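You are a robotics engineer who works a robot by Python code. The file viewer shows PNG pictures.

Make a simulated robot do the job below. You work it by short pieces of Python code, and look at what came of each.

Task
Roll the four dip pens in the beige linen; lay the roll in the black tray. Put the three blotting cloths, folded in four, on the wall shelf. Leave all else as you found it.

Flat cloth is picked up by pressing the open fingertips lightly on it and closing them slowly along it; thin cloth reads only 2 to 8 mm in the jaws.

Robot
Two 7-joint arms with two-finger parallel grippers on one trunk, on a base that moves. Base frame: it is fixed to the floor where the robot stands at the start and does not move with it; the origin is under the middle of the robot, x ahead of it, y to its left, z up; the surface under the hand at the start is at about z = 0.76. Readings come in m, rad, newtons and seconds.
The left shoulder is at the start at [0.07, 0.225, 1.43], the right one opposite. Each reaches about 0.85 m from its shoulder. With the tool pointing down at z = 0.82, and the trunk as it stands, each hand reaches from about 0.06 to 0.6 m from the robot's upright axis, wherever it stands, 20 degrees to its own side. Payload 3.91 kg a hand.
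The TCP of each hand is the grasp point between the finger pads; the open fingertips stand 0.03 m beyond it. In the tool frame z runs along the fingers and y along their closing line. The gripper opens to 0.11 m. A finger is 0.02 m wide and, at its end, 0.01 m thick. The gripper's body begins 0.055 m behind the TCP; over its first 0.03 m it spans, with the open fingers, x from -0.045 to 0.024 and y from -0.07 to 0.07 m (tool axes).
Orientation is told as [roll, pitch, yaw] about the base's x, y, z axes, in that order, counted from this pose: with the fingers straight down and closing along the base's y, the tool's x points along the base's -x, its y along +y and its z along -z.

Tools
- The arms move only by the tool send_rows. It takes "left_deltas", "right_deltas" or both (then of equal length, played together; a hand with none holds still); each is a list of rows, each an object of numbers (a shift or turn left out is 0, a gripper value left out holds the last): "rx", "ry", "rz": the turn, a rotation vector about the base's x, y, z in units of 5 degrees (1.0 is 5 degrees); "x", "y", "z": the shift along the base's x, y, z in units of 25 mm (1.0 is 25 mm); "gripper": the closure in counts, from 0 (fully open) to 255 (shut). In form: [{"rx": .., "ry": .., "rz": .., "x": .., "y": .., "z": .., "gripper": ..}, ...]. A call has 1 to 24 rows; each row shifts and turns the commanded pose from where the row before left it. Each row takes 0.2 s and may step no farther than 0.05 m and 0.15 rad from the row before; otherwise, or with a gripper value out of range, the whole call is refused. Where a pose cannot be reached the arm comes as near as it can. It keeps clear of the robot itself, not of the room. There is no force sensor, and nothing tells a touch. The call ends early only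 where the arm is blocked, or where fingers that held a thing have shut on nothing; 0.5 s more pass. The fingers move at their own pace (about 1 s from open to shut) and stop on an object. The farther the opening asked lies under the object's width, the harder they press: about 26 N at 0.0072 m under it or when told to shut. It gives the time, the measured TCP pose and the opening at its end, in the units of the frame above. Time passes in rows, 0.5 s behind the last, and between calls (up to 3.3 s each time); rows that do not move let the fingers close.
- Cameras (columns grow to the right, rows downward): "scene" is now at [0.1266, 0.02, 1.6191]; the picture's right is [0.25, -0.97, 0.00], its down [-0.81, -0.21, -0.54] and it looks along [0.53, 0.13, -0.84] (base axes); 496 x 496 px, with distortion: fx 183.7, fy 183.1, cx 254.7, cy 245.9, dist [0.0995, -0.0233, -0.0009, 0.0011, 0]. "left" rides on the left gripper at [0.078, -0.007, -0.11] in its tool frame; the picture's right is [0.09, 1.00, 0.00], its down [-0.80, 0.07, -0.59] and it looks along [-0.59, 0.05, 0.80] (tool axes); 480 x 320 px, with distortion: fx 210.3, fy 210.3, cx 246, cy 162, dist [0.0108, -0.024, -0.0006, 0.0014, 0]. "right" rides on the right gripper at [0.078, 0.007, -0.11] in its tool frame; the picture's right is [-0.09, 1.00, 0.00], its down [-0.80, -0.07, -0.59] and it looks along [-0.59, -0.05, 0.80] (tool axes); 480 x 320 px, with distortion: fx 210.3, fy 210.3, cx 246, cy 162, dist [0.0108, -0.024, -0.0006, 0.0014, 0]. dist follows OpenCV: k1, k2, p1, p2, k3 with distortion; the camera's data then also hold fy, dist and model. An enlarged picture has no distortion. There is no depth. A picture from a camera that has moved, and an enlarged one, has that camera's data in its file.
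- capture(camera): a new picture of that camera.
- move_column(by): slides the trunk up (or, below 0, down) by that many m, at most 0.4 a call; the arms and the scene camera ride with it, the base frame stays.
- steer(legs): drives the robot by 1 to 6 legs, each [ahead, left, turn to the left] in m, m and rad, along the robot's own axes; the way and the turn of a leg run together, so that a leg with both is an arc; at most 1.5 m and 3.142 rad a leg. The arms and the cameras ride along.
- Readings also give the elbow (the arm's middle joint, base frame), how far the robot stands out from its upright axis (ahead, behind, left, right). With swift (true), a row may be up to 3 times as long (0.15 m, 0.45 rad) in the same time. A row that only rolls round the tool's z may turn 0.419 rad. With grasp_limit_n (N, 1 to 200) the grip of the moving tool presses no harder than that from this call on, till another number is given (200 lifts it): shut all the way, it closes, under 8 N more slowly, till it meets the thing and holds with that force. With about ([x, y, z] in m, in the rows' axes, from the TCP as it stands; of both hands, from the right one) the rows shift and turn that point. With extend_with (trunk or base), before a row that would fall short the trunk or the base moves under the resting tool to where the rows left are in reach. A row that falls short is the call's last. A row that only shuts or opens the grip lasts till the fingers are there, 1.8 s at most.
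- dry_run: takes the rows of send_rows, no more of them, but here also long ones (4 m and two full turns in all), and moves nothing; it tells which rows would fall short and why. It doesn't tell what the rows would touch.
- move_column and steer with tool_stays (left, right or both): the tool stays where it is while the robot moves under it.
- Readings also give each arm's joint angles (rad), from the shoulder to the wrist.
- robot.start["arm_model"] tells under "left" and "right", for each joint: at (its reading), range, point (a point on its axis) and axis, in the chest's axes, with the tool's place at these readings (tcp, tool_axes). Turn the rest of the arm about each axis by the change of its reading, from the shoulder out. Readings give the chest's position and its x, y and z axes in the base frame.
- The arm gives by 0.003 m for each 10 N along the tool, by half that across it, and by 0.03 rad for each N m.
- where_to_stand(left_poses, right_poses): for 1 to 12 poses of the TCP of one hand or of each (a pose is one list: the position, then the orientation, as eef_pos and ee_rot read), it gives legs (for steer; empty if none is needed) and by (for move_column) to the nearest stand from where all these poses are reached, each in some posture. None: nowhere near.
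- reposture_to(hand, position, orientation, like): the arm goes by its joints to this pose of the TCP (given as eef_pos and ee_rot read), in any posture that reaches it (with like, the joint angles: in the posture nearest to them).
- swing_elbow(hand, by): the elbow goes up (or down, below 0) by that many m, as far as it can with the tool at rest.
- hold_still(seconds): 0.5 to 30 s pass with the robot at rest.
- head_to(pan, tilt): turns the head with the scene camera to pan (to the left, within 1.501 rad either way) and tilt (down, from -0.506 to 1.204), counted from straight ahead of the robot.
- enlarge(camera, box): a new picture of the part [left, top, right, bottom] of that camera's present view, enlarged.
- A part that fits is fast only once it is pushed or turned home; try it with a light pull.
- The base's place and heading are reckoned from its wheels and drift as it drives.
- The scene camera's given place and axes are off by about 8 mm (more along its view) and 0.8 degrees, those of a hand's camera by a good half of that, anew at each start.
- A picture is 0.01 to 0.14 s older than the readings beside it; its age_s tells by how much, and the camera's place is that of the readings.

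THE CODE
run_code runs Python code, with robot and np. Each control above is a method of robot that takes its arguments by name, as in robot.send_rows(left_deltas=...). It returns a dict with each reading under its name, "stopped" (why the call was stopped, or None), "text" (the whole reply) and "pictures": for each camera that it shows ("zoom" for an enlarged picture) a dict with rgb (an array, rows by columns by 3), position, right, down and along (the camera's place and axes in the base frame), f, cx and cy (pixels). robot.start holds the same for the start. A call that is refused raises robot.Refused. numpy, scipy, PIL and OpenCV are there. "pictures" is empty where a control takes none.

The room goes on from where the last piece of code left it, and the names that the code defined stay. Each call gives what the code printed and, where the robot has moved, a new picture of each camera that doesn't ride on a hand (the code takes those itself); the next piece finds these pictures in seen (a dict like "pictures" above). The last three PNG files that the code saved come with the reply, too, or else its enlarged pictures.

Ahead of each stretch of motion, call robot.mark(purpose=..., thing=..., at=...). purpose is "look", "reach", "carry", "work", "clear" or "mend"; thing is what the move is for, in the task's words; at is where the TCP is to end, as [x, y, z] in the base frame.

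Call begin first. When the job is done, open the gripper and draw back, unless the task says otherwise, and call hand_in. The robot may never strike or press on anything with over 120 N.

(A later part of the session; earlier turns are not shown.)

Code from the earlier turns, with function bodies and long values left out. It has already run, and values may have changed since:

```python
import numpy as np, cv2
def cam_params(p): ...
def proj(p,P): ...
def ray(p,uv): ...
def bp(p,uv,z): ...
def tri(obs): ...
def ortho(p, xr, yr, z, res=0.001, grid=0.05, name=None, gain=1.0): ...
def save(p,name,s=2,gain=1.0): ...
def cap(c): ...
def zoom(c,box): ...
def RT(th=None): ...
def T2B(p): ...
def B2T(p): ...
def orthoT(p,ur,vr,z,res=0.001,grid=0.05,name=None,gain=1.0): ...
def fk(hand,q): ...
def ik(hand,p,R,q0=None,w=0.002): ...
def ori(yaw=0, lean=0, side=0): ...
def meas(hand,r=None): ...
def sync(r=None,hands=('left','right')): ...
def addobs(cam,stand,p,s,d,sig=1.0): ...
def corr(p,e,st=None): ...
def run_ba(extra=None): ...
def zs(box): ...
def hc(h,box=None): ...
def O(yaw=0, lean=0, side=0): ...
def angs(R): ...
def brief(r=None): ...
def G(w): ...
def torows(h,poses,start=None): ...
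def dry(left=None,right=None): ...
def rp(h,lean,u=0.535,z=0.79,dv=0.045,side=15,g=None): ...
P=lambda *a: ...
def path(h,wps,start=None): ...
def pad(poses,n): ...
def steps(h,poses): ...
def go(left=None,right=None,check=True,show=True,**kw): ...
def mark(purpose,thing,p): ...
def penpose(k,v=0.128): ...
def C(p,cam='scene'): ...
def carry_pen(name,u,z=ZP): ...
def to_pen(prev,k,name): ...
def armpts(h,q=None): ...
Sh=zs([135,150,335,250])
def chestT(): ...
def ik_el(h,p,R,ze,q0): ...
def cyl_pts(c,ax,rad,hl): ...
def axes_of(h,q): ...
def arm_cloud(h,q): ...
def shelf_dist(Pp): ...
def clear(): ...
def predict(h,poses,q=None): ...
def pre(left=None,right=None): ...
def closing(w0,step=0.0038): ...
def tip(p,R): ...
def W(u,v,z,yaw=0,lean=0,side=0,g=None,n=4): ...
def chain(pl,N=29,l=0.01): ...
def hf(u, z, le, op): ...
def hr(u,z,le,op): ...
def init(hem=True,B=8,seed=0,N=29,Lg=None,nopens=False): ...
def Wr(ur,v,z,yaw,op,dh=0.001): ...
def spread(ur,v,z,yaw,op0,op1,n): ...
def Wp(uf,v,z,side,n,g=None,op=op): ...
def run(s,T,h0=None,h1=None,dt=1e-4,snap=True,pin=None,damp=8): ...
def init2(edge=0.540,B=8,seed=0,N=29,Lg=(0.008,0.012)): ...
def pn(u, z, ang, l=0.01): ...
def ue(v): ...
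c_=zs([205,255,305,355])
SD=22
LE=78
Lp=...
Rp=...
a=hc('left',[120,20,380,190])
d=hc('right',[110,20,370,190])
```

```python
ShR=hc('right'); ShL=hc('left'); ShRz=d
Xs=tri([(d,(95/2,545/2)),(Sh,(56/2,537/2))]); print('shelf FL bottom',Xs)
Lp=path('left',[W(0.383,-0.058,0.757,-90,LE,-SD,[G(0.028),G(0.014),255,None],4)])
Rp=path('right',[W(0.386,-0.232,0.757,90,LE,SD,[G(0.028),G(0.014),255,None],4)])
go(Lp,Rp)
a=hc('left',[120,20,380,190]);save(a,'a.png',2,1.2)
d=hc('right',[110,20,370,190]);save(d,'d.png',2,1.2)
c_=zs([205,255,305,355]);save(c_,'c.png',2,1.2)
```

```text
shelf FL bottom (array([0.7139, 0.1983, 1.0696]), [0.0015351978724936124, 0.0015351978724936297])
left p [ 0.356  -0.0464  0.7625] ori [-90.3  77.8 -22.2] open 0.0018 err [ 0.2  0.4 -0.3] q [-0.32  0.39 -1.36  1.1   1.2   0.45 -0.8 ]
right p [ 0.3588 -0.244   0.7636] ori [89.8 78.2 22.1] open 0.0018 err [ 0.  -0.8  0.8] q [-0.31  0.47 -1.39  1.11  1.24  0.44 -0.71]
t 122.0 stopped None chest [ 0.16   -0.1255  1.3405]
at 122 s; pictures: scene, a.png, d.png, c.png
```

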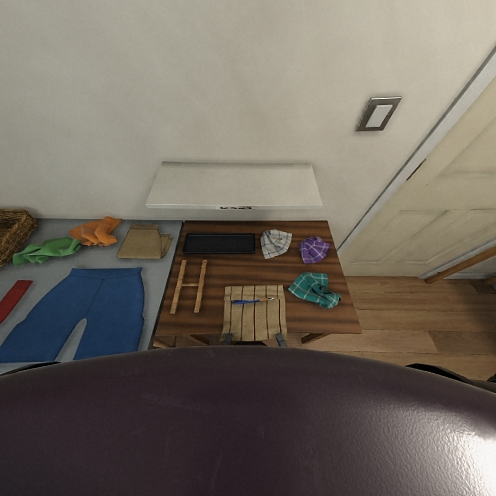

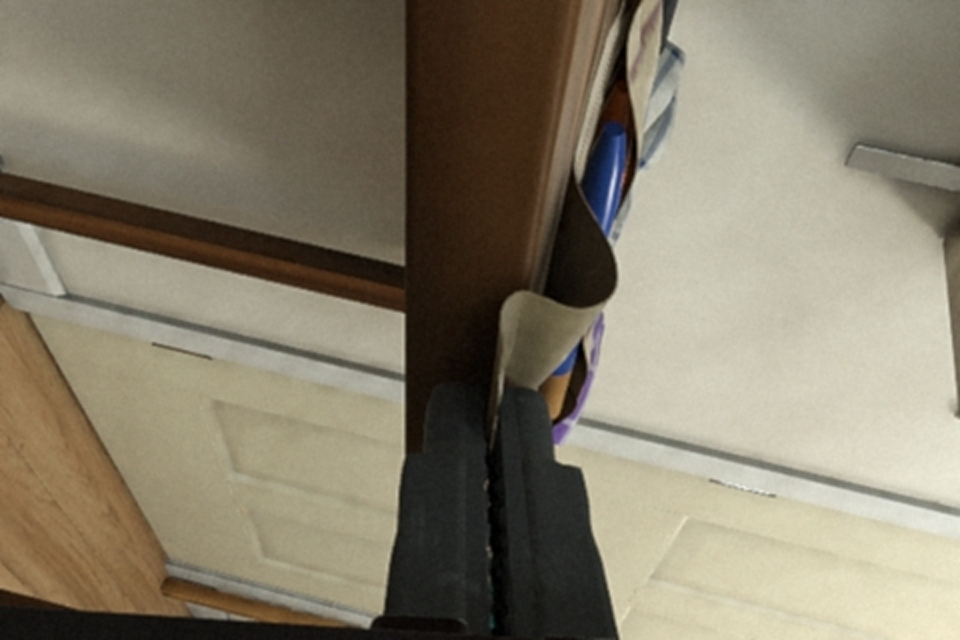

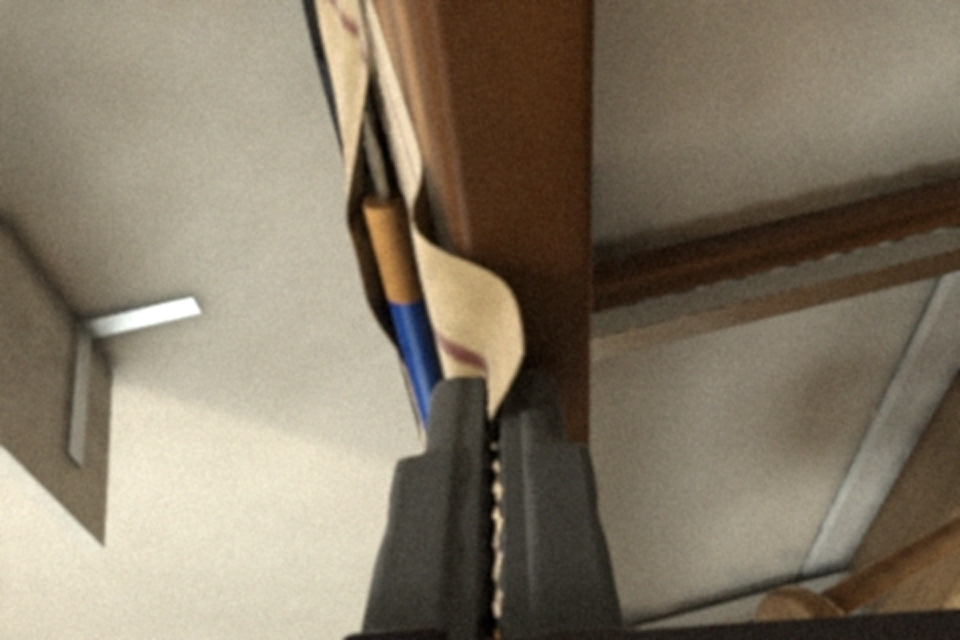

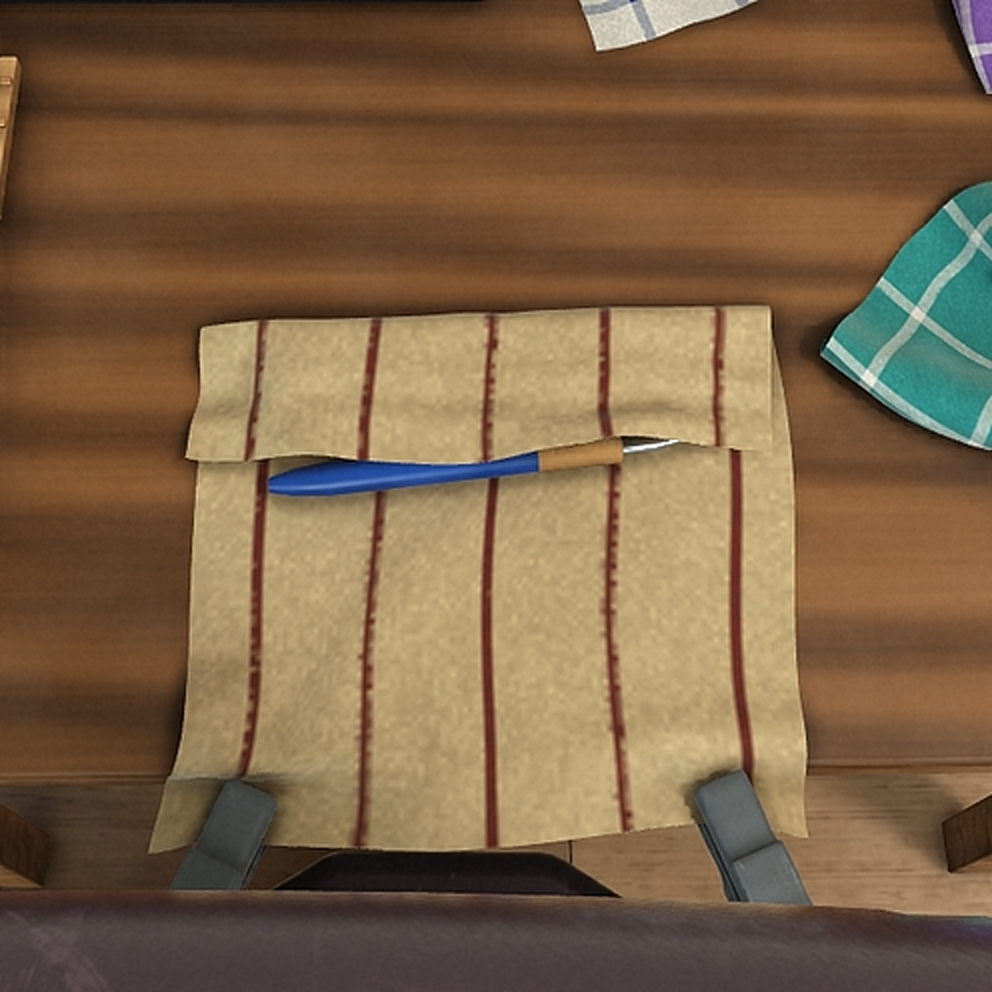

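```python
arc=[(0.392,0.787,68,3),(0.42,0.832,48,4),(0.468,0.873,22,5),(0.515,0.885,6,4)]
Lp=path('left',[W(u-0.001,-0.058,z,-90,l,-SD,None,n) for u,z,l,n in arc])
Rp=path('right',[W(u+0.002,-0.2325,z,90,l,SD,None,n) for u,z,l,n in arc])
pre(Lp,Rp)
mark('work','beige linen',W(0.612,-0.058,0.771,-90,0,-SD)[0])
go(Lp,Rp)
a=hc('left');save(a,'a.png',2,1.2)
d=hc('right');save(d,'d.png',2,1.2)
c_=zs([205,245,305,345]);save(c_,'c.png',2,1.2)
```

```text
left min shelf 0.158 maxerr 0.0 qend [ 0.36  0.75 -0.84  2.   -1.2  -0.6   0.64] min j6 -0.81
right min shelf 0.163 maxerr 0.0 qend [ 0.48  0.93 -0.98  2.02 -1.08 -0.46  0.63] min j6 -0.69
every row is in reach
left p [ 0.5118 -0.0461  0.9129] ori [-90.    6.  -21.9] open 0.0018 err [0.7 0.7 0.2] q [ 0.34  0.75 -0.82  2.   -1.22 -0.62  0.64]
right p [ 0.5145 -0.244   0.9134] ori [89.7  6.4 21.8] open 0.0018 err [ 0.4 -0.2  0.7] q [ 0.45  0.94 -0.96  2.04 -1.08 -0.48  0.63]
t 126.0 stopped None chest [ 0.1635 -0.1255  1.3405]
at 126 s; pictures: scene, a.png, d.png, c.png
```

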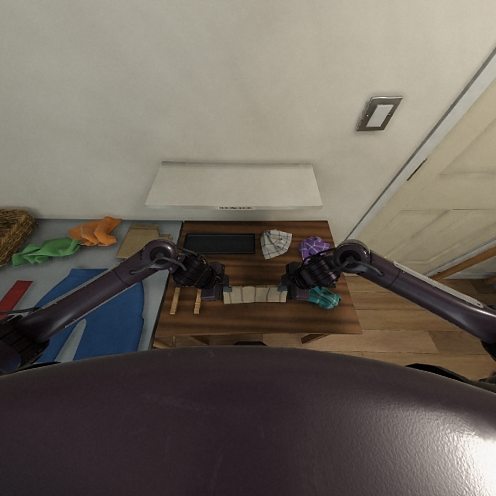

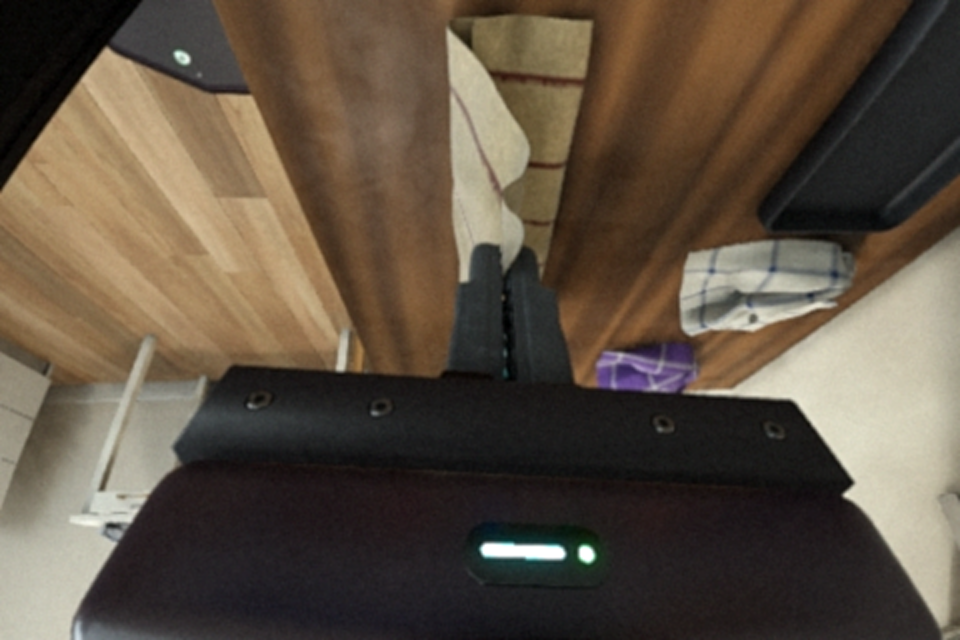

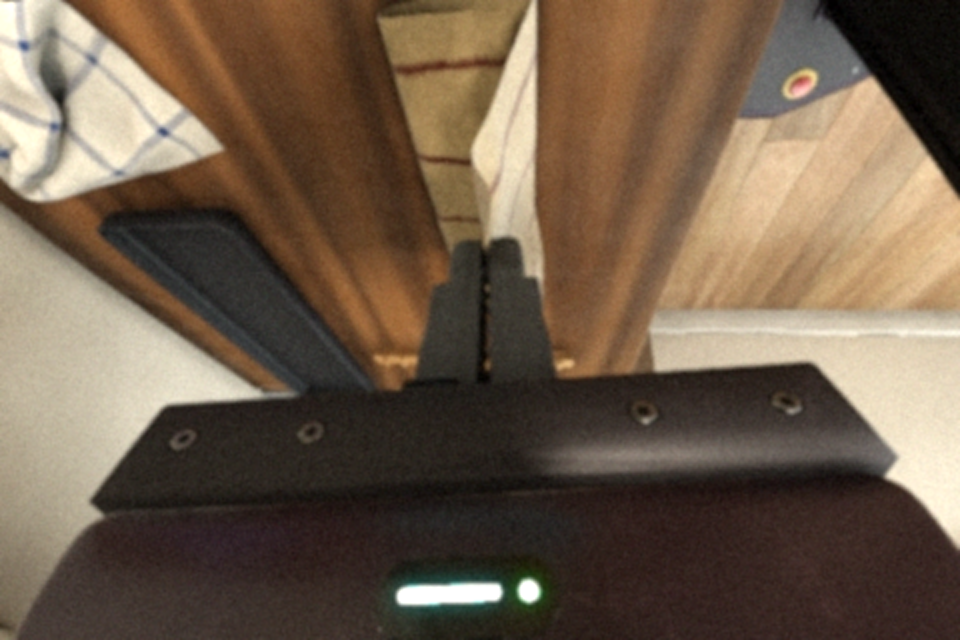

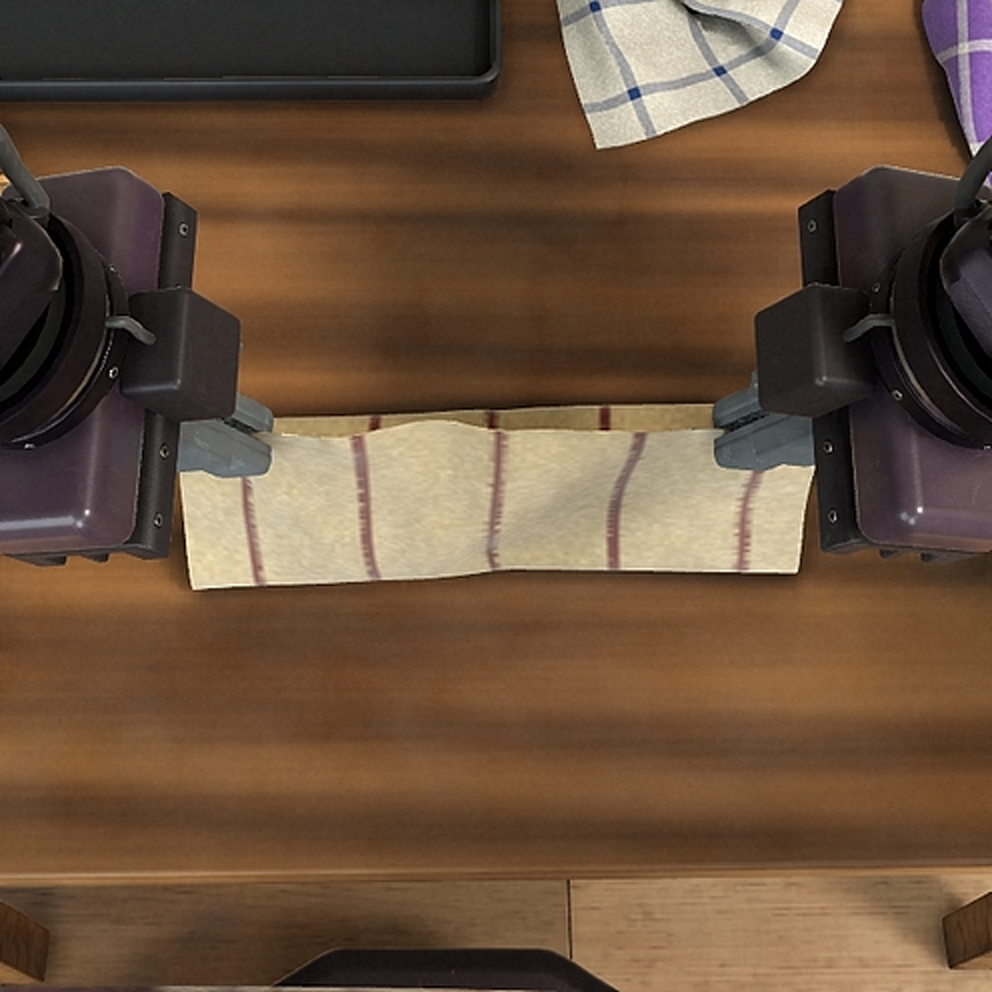

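```python
def shelf_dist(Pp):
    lo=np.array([0.712,-0.36,1.066]);hi=np.array([0.95,0.203,1.092])
    return np.linalg.norm(np.maximum(0,np.maximum(lo-Pp,Pp-hi)),axis=1).min()
arc=[(0.555,0.876,2,3),(0.59,0.848,0,3),(0.612,0.808,0,4),(0.616,0.773,0,4)]
Lp=path('left',[W(u,-0.0575,z,-90,l,-SD,None,n) for u,z,l,n in arc])
Rp=path('right',[W(u+0.001,-0.233,z,90,l,SD,None,n) for u,z,l,n in arc])
pre(Lp,Rp)
go(Lp,Rp)
a=hc('left',[120,20,380,190]);save(a,'a.png',2,1.2)
d=hc('right',[110,20,370,190]);save(d,'d.png',2,1.2)
c_=zs([205,245,305,345]);save(c_,'c.png',2,1.2)
```

```text
left min shelf 0.041 maxerr 0.0 qend [ 0.55  0.46 -0.92  1.24 -1.09 -0.44  0.24] min j6 -0.6
right min shelf 0.044 maxerr 0.0 qend [ 0.63  0.58 -1.07  1.27 -1.04 -0.3   0.28] min j6 -0.45
every row is in reach
left p [ 0.6169 -0.0452  0.8008] ori [-90.1   0.1 -22.4] open 0.0018 err [ 0.9  1.  -0. ] q [ 0.58  0.49 -0.99  1.25 -1.06 -0.4   0.27]
right p [ 0.6161 -0.2446  0.801 ] ori [89.8  0.3 22. ] open 0.0018 err [-0.9 -0.4  0.2] q [ 0.61  0.59 -1.05  1.29 -1.04 -0.31  0.29]
t 129.9 stopped None chest [ 0.1653 -0.1254  1.3394]
at 131 s; pictures: scene, a.png, d.png, c.png
```

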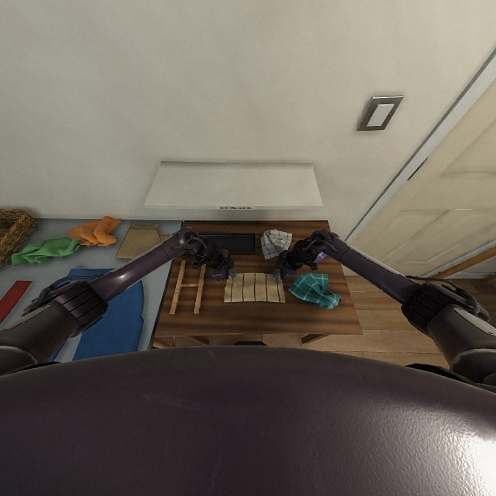

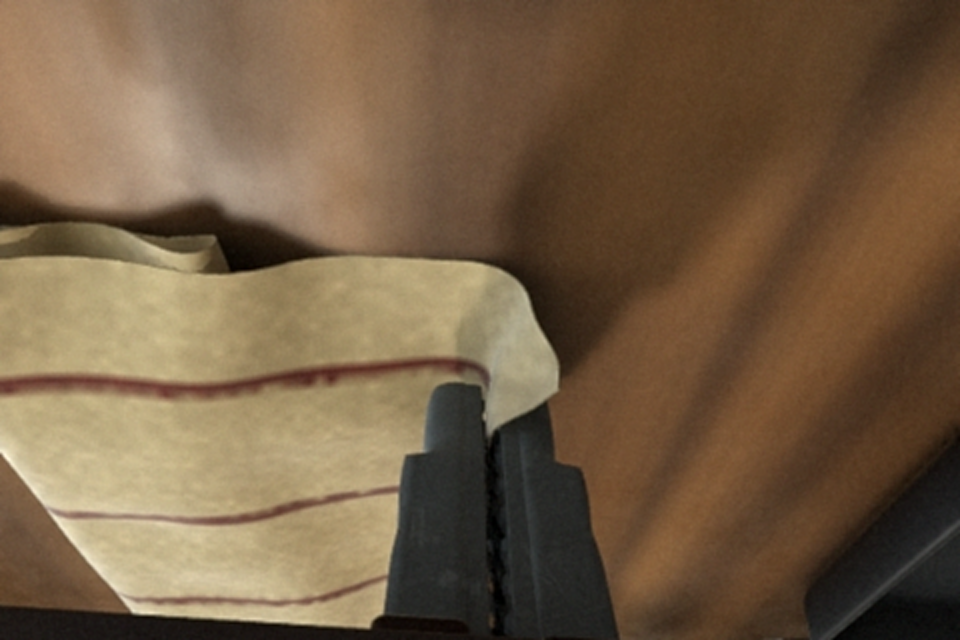

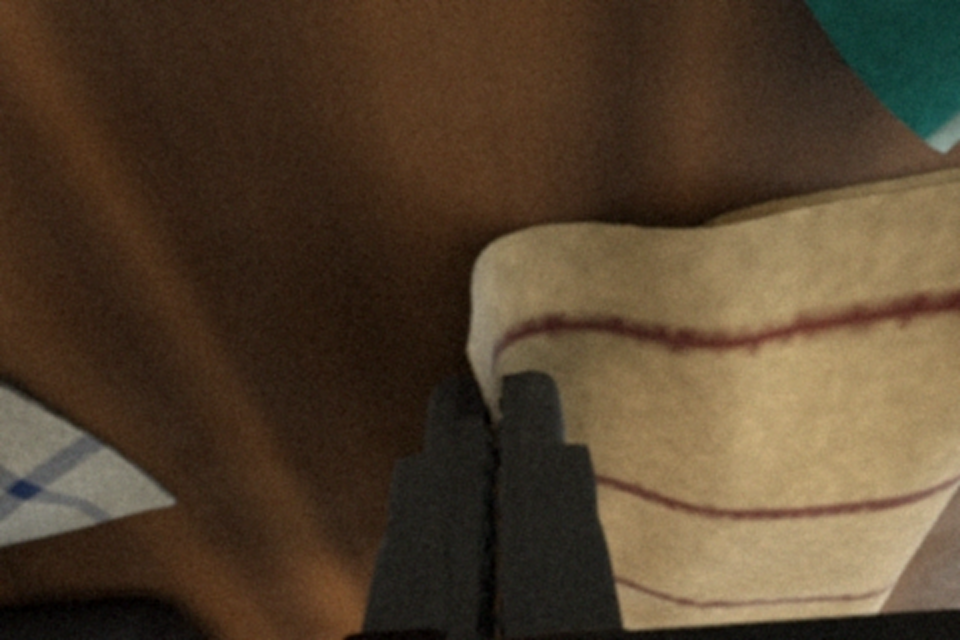

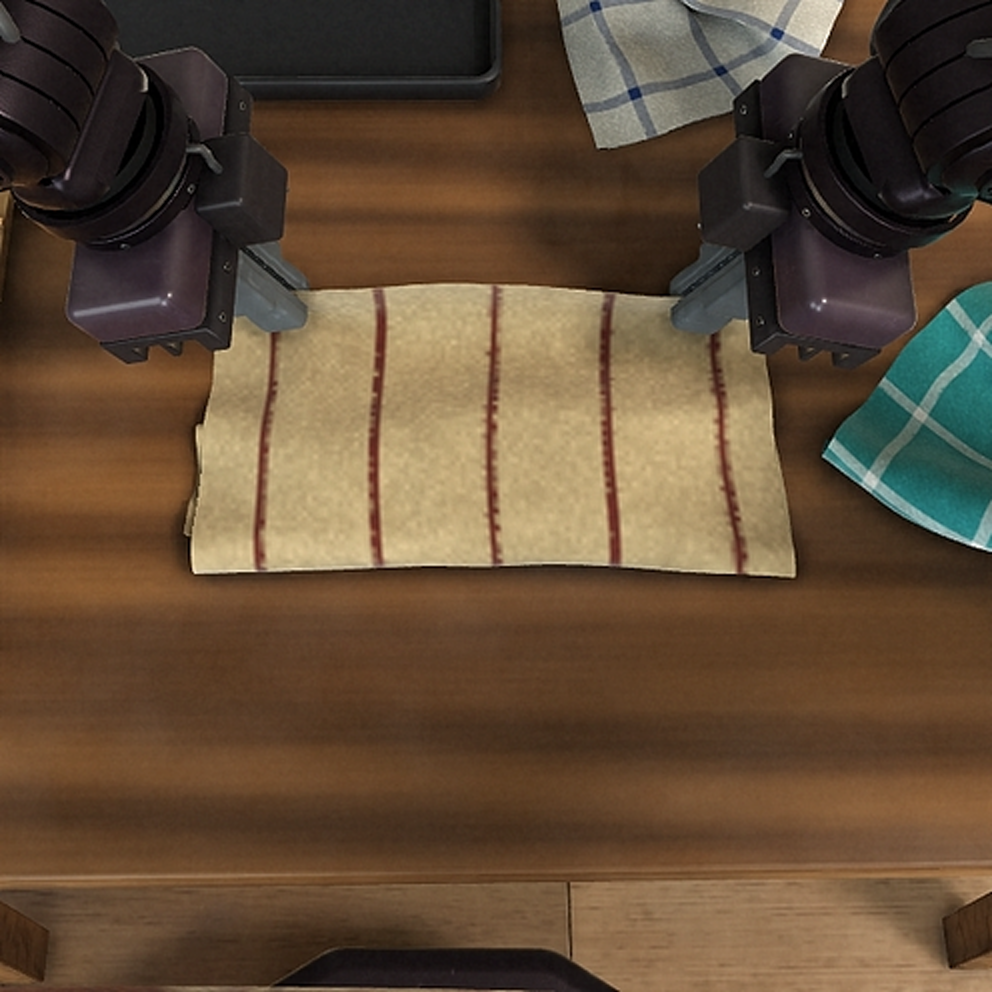

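```python
print('near side',bp(c_,np.array([(260,571),(497,565),(740,574)])/2,0.768).round(3).tolist())
mark('clear','beige linen',W(0.64,-0.06,0.79,-90,0,-SD)[0])
go(path('left',[(None,None,G(0.024),1)]),path('right',[(None,None,G(0.024),1)]),show=False)
arc=[(0.638,0.0885,0.773,4),(0.635,0.08,0.797,3),(0.574,0.047,0.80,5),(0.572,0.045,0.785,3)]
Lp=path('left',[W(u,-0.144+dv,z,-90,0,-20,None,n) for u,dv,z,n in arc])
Rp=path('right',[W(u,-0.144-dv,z,90,0,20,None,n) for u,dv,z,n in arc])
pre(Lp,Rp)
go(Lp,Rp)
a=hc('left');save(a,'a.png',2,1.2)
d=hc('right');save(d,'d.png',2,1.2)
c_=zs([205,245,305,345]);save(c_,'c.png',2,1.2)
```

```text
near side [[0.502, -0.053, 0.768], [0.505, -0.149, 0.768], [0.502, -0.247, 0.768]]
left min shelf 0.023 maxerr 0.0 qend [ 0.53  0.47 -1.03  1.43 -1.08 -0.54  0.43] min j6 -0.55
right min shelf 0.025 maxerr 0.0 qend [ 0.56  0.57 -1.09  1.48 -1.05 -0.46  0.44] min j6 -0.46
every row is in reach
left p [ 0.5723 -0.088   0.8132] ori [-90.1  -0.1 -20.4] open 0.0247 err [0.3 0.8 0. ] q [ 0.53  0.47 -1.02  1.43 -1.07 -0.54  0.42]
right p [ 0.5712 -0.1997  0.8139] ori [89.9  0.  20.1] open 0.0247 err [-0.8 -0.4  0.7] q [ 0.57  0.58 -1.1   1.48 -1.04 -0.45  0.44]
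t 135.0 stopped None chest [ 0.165  -0.1254  1.3404]
at 135 s; pictures: scene, a.png, d.png, c.png
```

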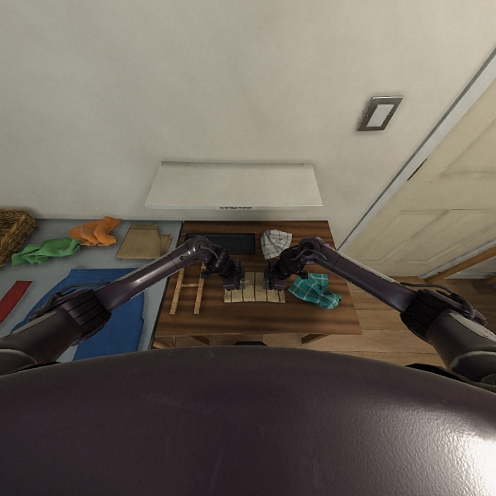

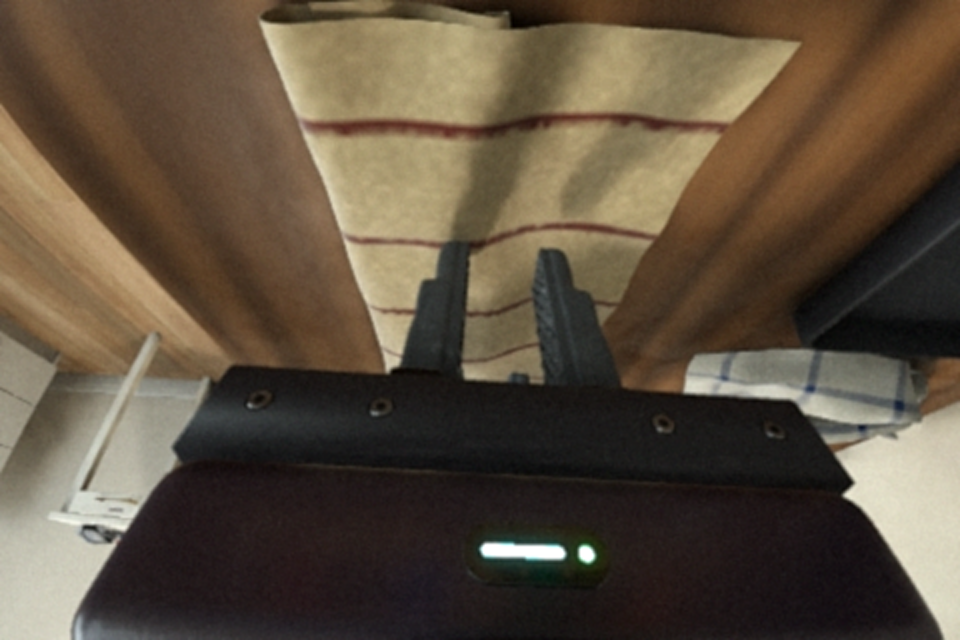

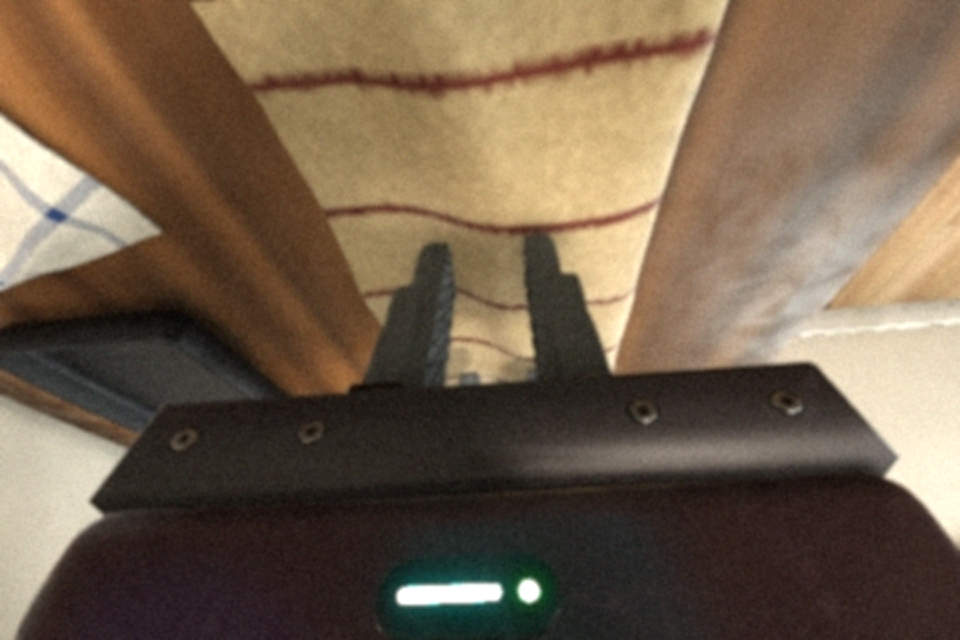

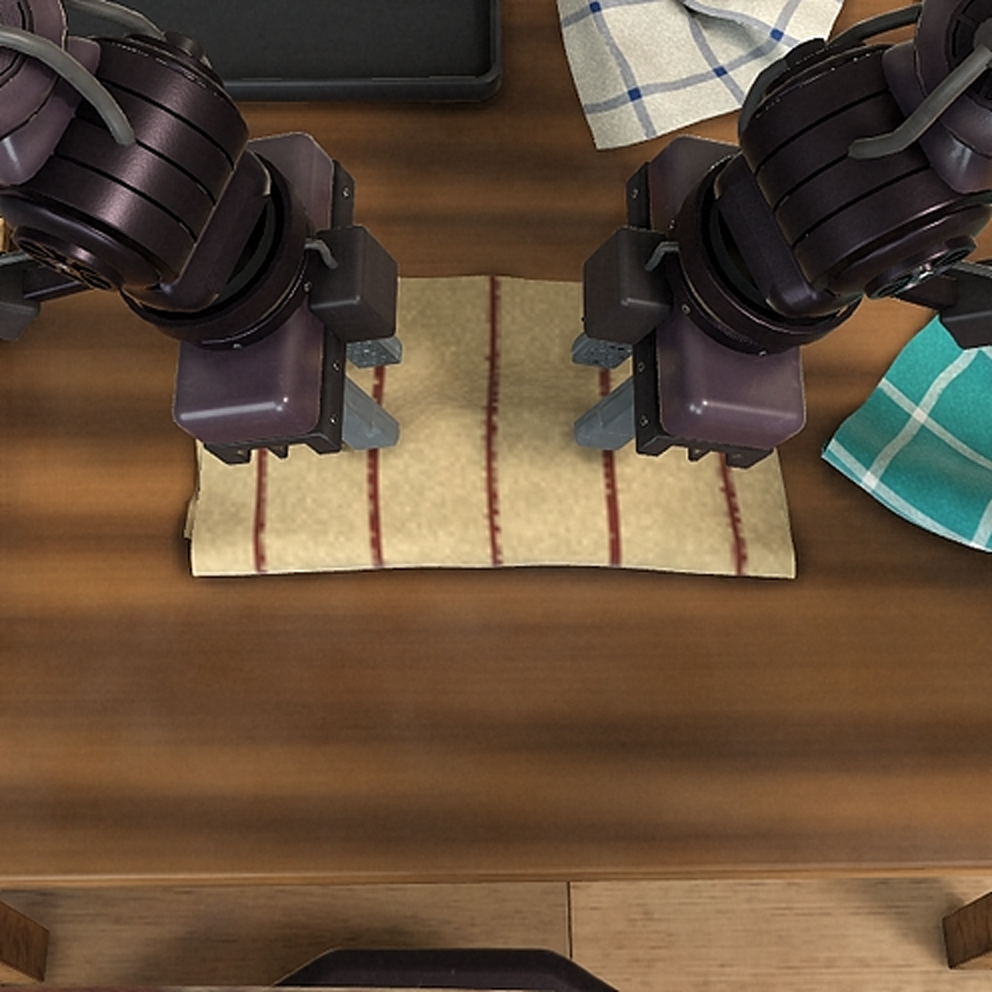

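```python
def both(u,dv,zl,zr,n,side=20,lean=0,g=None,vc=-0.144): return W(u,vc+dv,zl,-90,lean,-side,g,n),W(u,vc-dv,zr,90,lean,side,g,n)
l,r_=both(0.571,0.045,0.7785,0.7775,3)
go(path('left',[l]),path('right',[r_]))
```

```text
left p [ 0.5714 -0.0881  0.8073] ori [-90.1  -0.  -20.4] open 0.0247 err [0.4 0.6 0.6] q [ 0.52  0.46 -1.03  1.41 -1.05 -0.53  0.4 ]
right p [ 0.5704 -0.2002  0.8065] ori [89.9  0.  20.1] open 0.0247 err [-0.6 -0.9  0.8] q [ 0.56  0.57 -1.1   1.46 -1.02 -0.45  0.43]
t 136.1 stopped None chest [ 0.1648 -0.1254  1.3405]
at 136 s; pictures: scene
```

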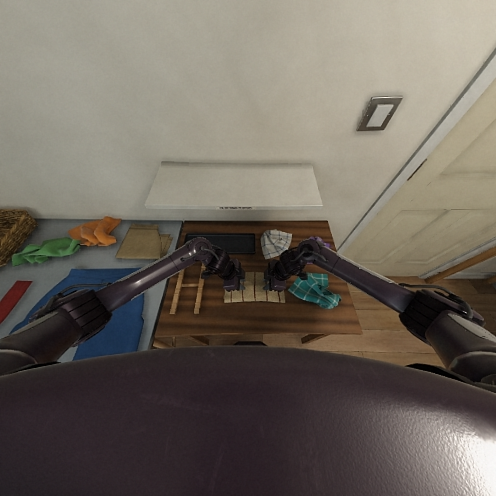

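```python
l1,r1=both(0.570,0.045,0.7778,0.7764,2); l2,r2=both(0.512,0.045,0.7778,0.7764,11)
mark('work','roll',both(0.445,0.045,0.778,0.777,1)[0][0])
go(path('left',[l1,l2]),path('right',[r1,r2]))
a=hc('left');save(a,'a.png',2,1.2)
d=hc('right');save(d,'d.png',2,1.2)
c_=zs([205,245,305,345]);save(c_,'c.png',2,1.2)
```

```text
left p [ 0.5123 -0.088   0.8074] ori [-90.1  -0.1 -20.4] open 0.0247 err [0.3 0.8 1.4] q [ 0.41  0.56 -1.05  1.61 -1.   -0.6   0.45]
right p [ 0.5113 -0.2003  0.806 ] ori [89.9  0.  20.1] open 0.0247 err [-0.7 -1.   1.4] q [ 0.45  0.67 -1.12  1.66 -0.96 -0.52  0.47]
t 139.0 stopped None chest [ 0.1637 -0.1256  1.3404]
at 139 s; pictures: scene, a.png, d.png, c.png
```

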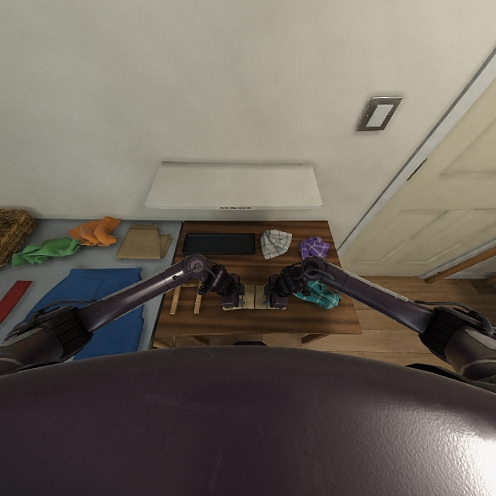

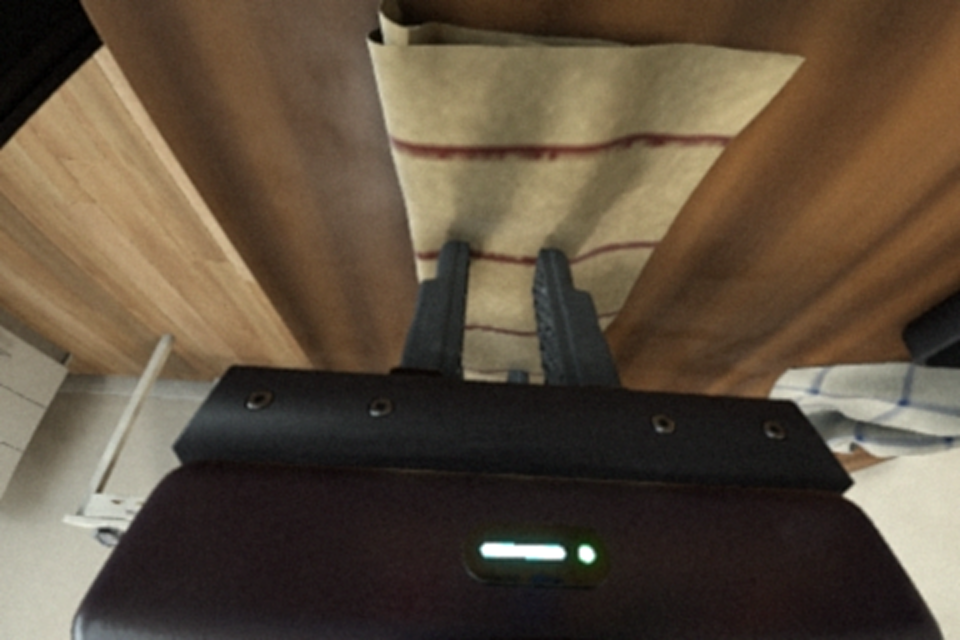

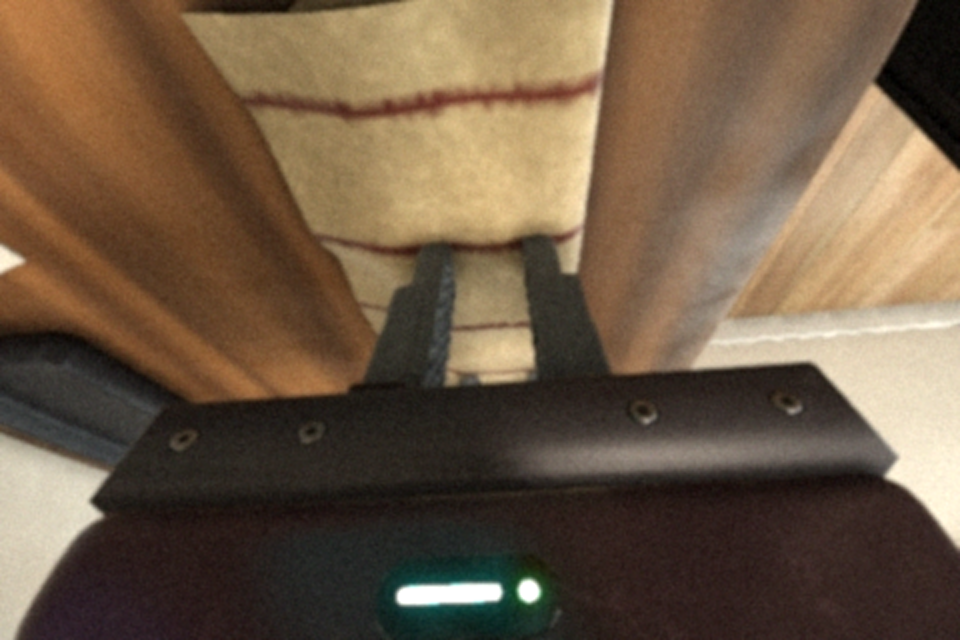

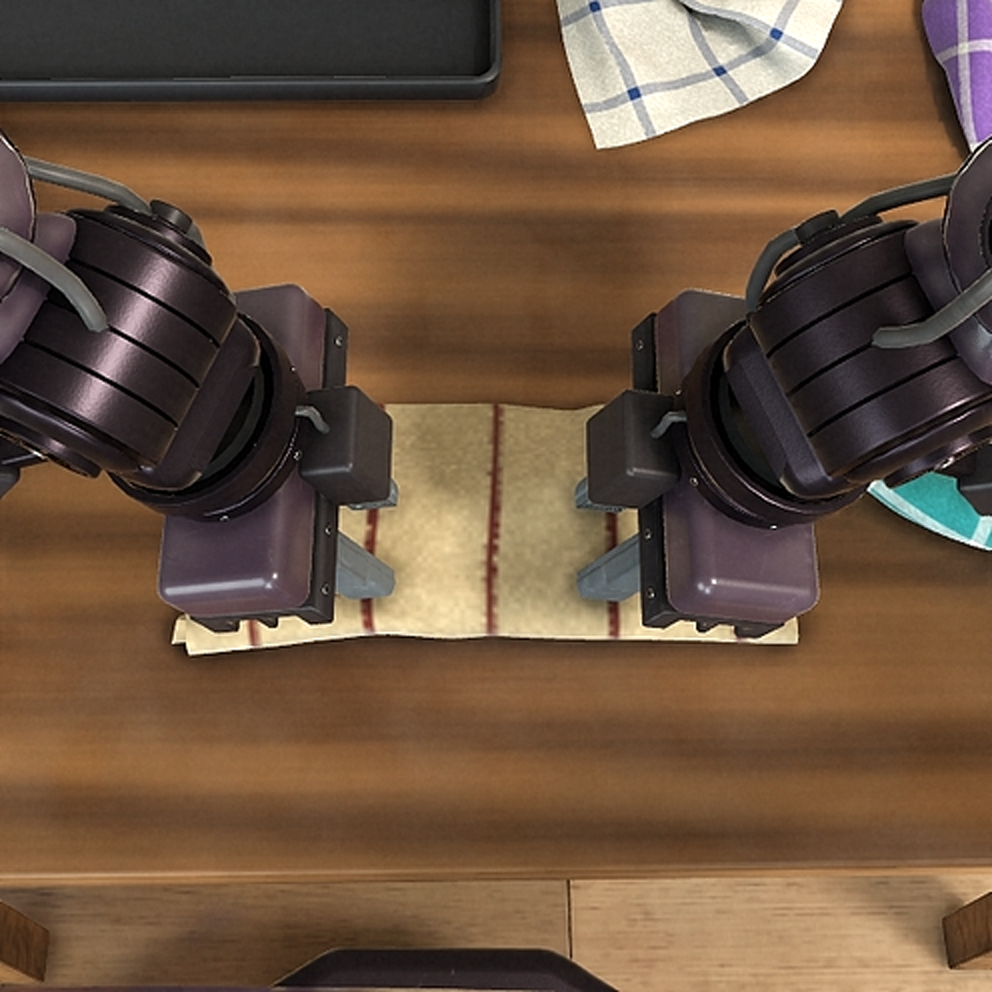

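```python
l2,r2=both(0.448,0.045,0.7785,0.777,12)
go(path('left',[l2]),path('right',[r2]))
a=hc('left',[150,0,400,170]);save(a,'a.png',2,1.2)
d=hc('right');save(d,'d.png',2,1.2)
c_=zs([205,255,305,355]);save(c_,'c.png',2,1.2)
```

```text
left p [ 0.4485 -0.0883  0.8077] ori [-90.1  -0.  -20.4] open 0.0237 err [0.5 0.5 1. ] q [ 0.29  0.64 -1.1   1.78 -0.9  -0.68  0.46]
right p [ 0.4475 -0.2005  0.8063] ori [89.9  0.  20.1] open 0.0247 err [-0.5 -1.2  1.1] q [ 0.33  0.76 -1.16  1.83 -0.85 -0.6   0.47]
t 141.9 stopped None chest [ 0.1633 -0.1255  1.3404]
at 142 s; pictures: scene, a.png, d.png, c.png
```

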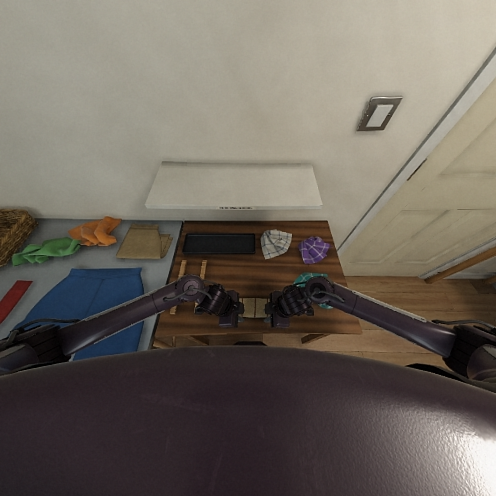

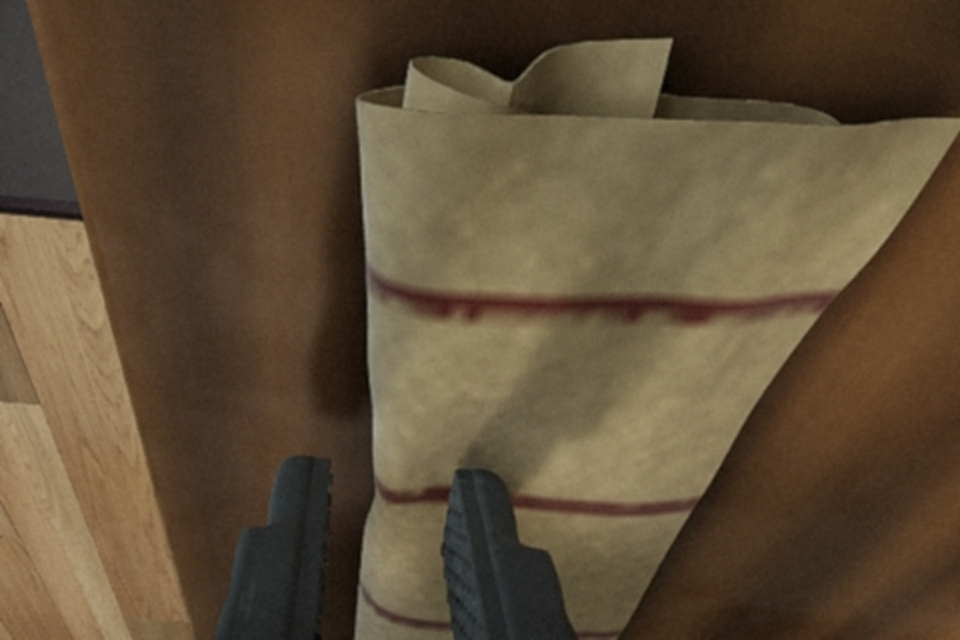

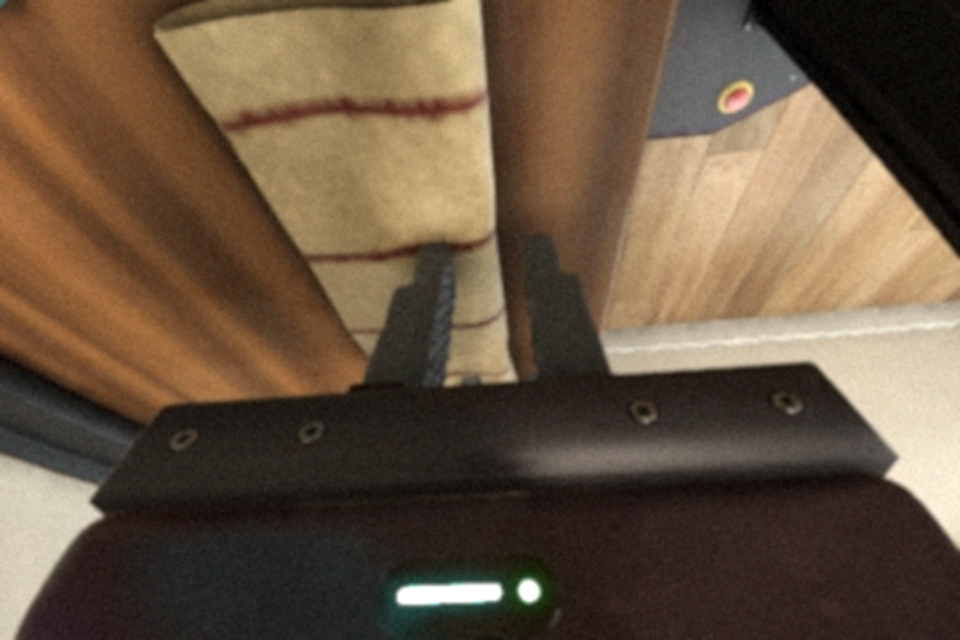

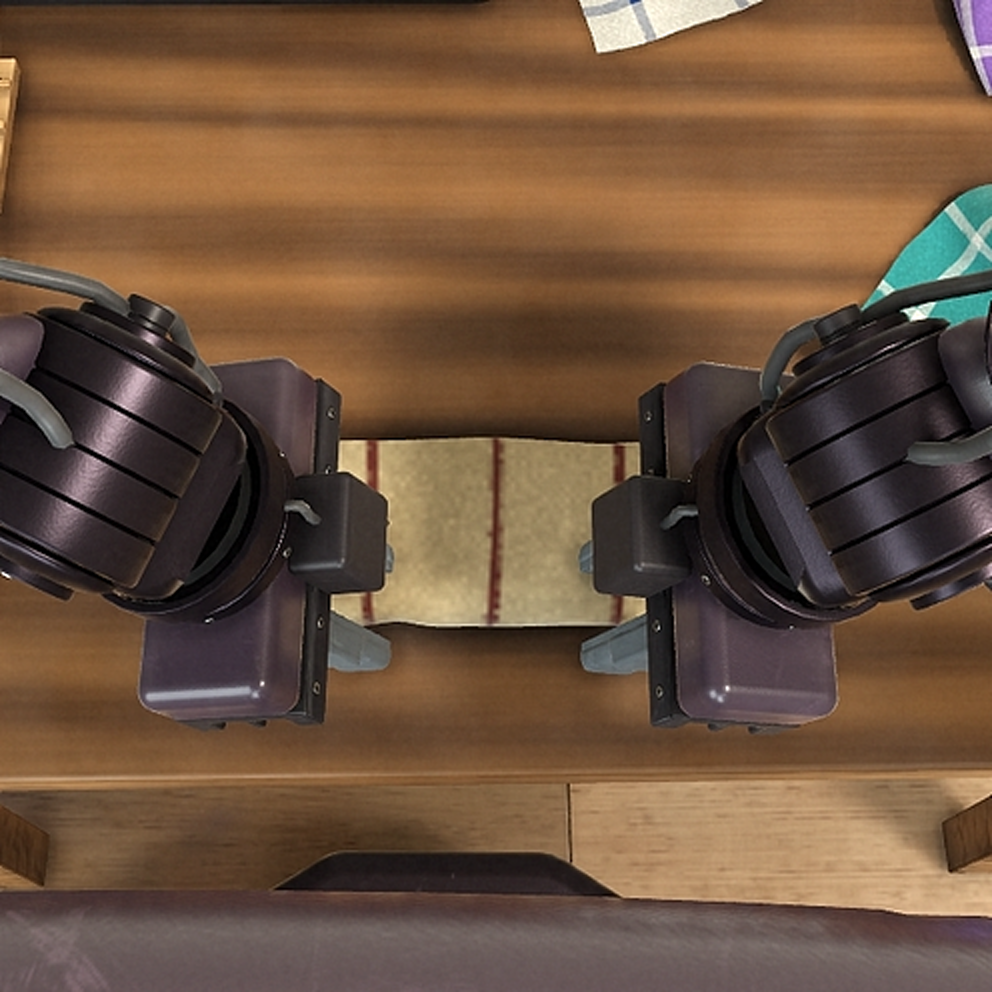

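```python
Zt=zs([178,222,268,267]);save(Zt,'c.png',2,1.8)
Lp=path('left',[W(0.452,-0.092,0.795,-85,3,-18,None,2),W(0.47,-0.04,0.81,-40,14,-8,G(0.03),8),W(0.475,-0.03,0.79,0,22,0,None,7)])
Rp=path('right',[W(0.452,-0.196,0.795,85,3,18,None,2),W(0.47,-0.25,0.81,40,14,8,G(0.03),8),W(0.475,-0.26,0.79,0,22,0,None,7)])
pre(Lp,Rp)
for lean in (25,32,40):
    L2_=Lp+[W(0.5,-0.03,0.82,0,22)[:3],W(0.65,0.08,0.82,0,lean)[:3],W(0.79,0.13,0.81,0,lean)[:3],W(0.79,0.13,0.77,0,lean)[:3]]
    R2_=Rp+[W(0.5,-0.25,0.82,0,22)[:3],W(0.65,-0.14,0.82,0,lean)[:3],W(0.79,-0.08,0.81,0,lean)[:3],W(0.79,-0.08,0.77,0,lean)[:3]]
    pre(L2_,R2_)
```

```text
left min shelf 0.2 maxerr 0.0 qend [ 0.16  0.75 -1.3   1.96  0.11 -1.19  1.28] min j6 -1.19
right min shelf 0.2 maxerr 0.0 qend [ 0.09  0.86 -1.21  2.01  0.03 -1.11  1.31] min j6 -1.11
every row is in reach
left min shelf 0.002 maxerr 0.0 qend [ 0.55  0.46 -0.69  0.97 -0.55 -0.67  1.08] min j6 -1.24
right min shelf 0.002 maxerr 0.0 qend [ 0.76 -0.24 -0.91  0.42 -0.16 -0.8   1.04] min j6 -1.23
every row is in reach
left min shelf 0.022 maxerr 0.0 qend [ 0.5   0.53 -0.8   1.07 -0.38 -0.59  1.11] min j6 -1.24
right min shelf 0.023 maxerr 0.0 qend [ 0.71 -0.15 -1.1   0.58 -0.09 -0.78  1.16] min j6 -1.19
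every row is in reach
left min shelf 0.053 maxerr 0.0 qend [ 0.46  0.59 -0.93  1.13 -0.16 -0.51  1.12] min j6 -1.24
right min shelf 0.054 maxerr 0.0 qend [ 0.69 -0.1  -1.28  0.65  0.06 -0.74  1.24] min j6 -1.19
every row is in reach
at 142 s; pictures: scene, c.png
```

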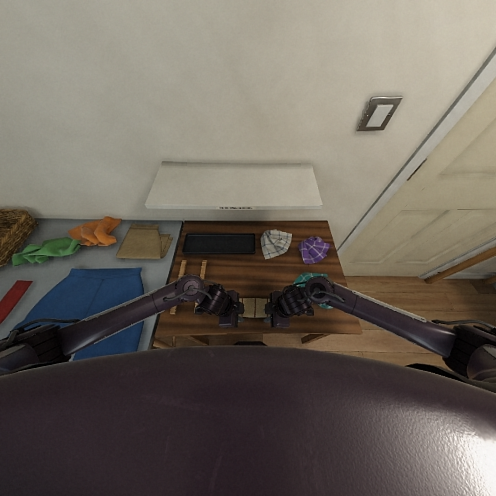

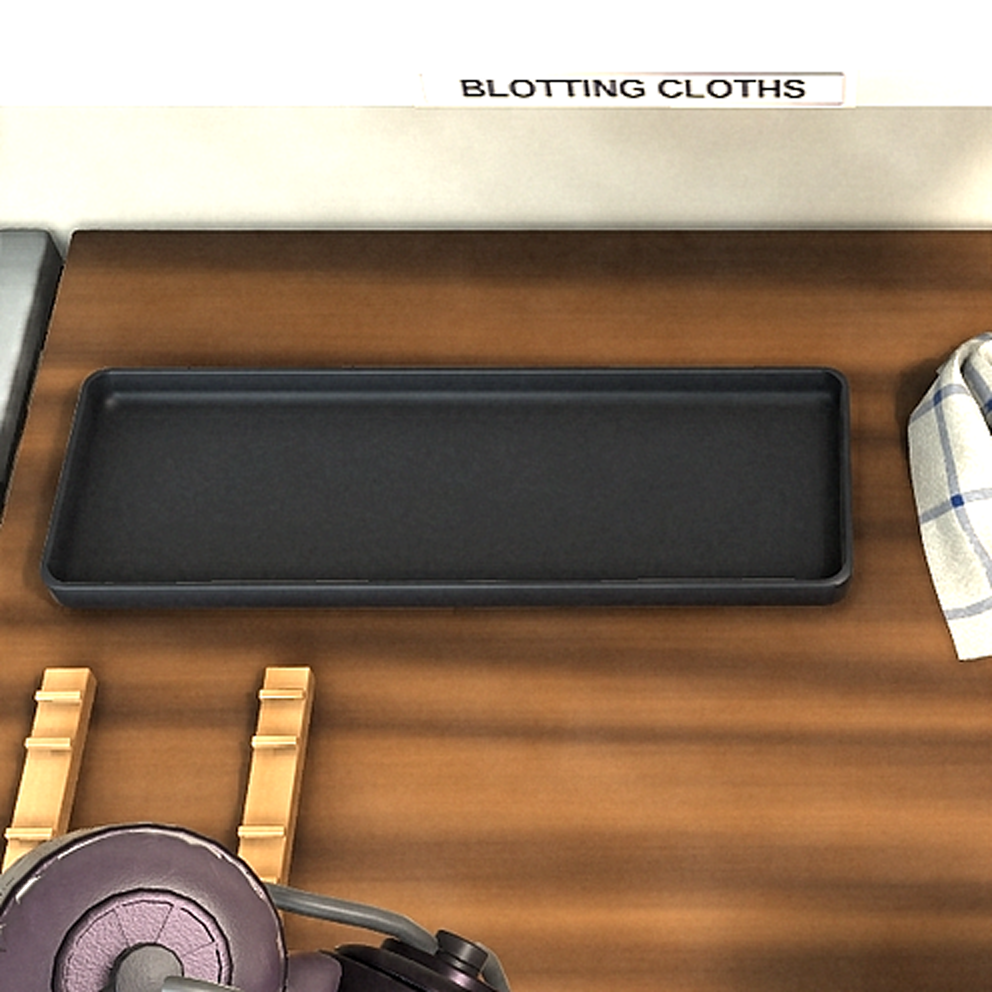

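```python
b0=bp(Zt,(450/2,605/2),0.758)[0]; 
for z in (0.772,0.776,0.78): print(z,bp(Zt,(450/2,587/2),z)[0],b0)
print(bp(Zt,np.array([(44,575),(852,575),(80,385),(848,385),(450,368),(450,587)])/2,0.776).round(3).tolist())
Lp=path('left',[W(0.452,-0.092,0.795,-85,3,-18,None,2),W(0.47,-0.04,0.81,-40,14,-8,G(0.028),8),W(0.477,-0.03,0.792,0,22,0,None,7)])
Rp=path('right',[W(0.452,-0.196,0.795,85,3,18,None,2),W(0.47,-0.25,0.81,40,14,8,G(0.028),8),W(0.477,-0.26,0.792,0,22,0,None,7)])
mark('reach','roll',Lp[-1][0])
go(Lp,Rp)
a=hc('left',[130,20,370,180]);save(a,'a.png',2,1.2)
d=hc('right',[120,20,360,180]);save(d,'d.png',2,1.2)
c_=zs([210,272,298,340]);save(c_,'c.png',2,1.2)
```

```text
0.772 [0.7261 0.0185 0.772 ] [0.7255 0.0204 0.758 ]
0.776 [0.7238 0.0176 0.776 ] [0.7255 0.0204 0.758 ]
0.78 [0.7215 0.0168 0.78  ] [0.7255 0.0204 0.758 ]
[[0.727, 0.187, 0.776], [0.732, -0.15, 0.776], [0.825, 0.192, 0.776], [0.83, -0.148, 0.776], [0.837, 0.03, 0.776], [0.724, 0.018, 0.776]]
left p [ 0.4659 -0.029   0.8203] ori [ 0.  22.1  0. ] open 0.0278 err [0.1 1.  0.5] q [ 0.14  0.75 -1.28  1.97  0.11 -1.19  1.26]
right p [ 0.4645 -0.2605  0.8205] ori [-0.3 21.9 -0.2] open 0.0278 err [-1.3 -0.5  0.7] q [ 0.08  0.86 -1.19  2.02  0.02 -1.12  1.31]
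t 145.8 stopped None chest [ 0.1626 -0.1253  1.3397]
at 146 s; pictures: scene, a.png, d.png, c.png
```

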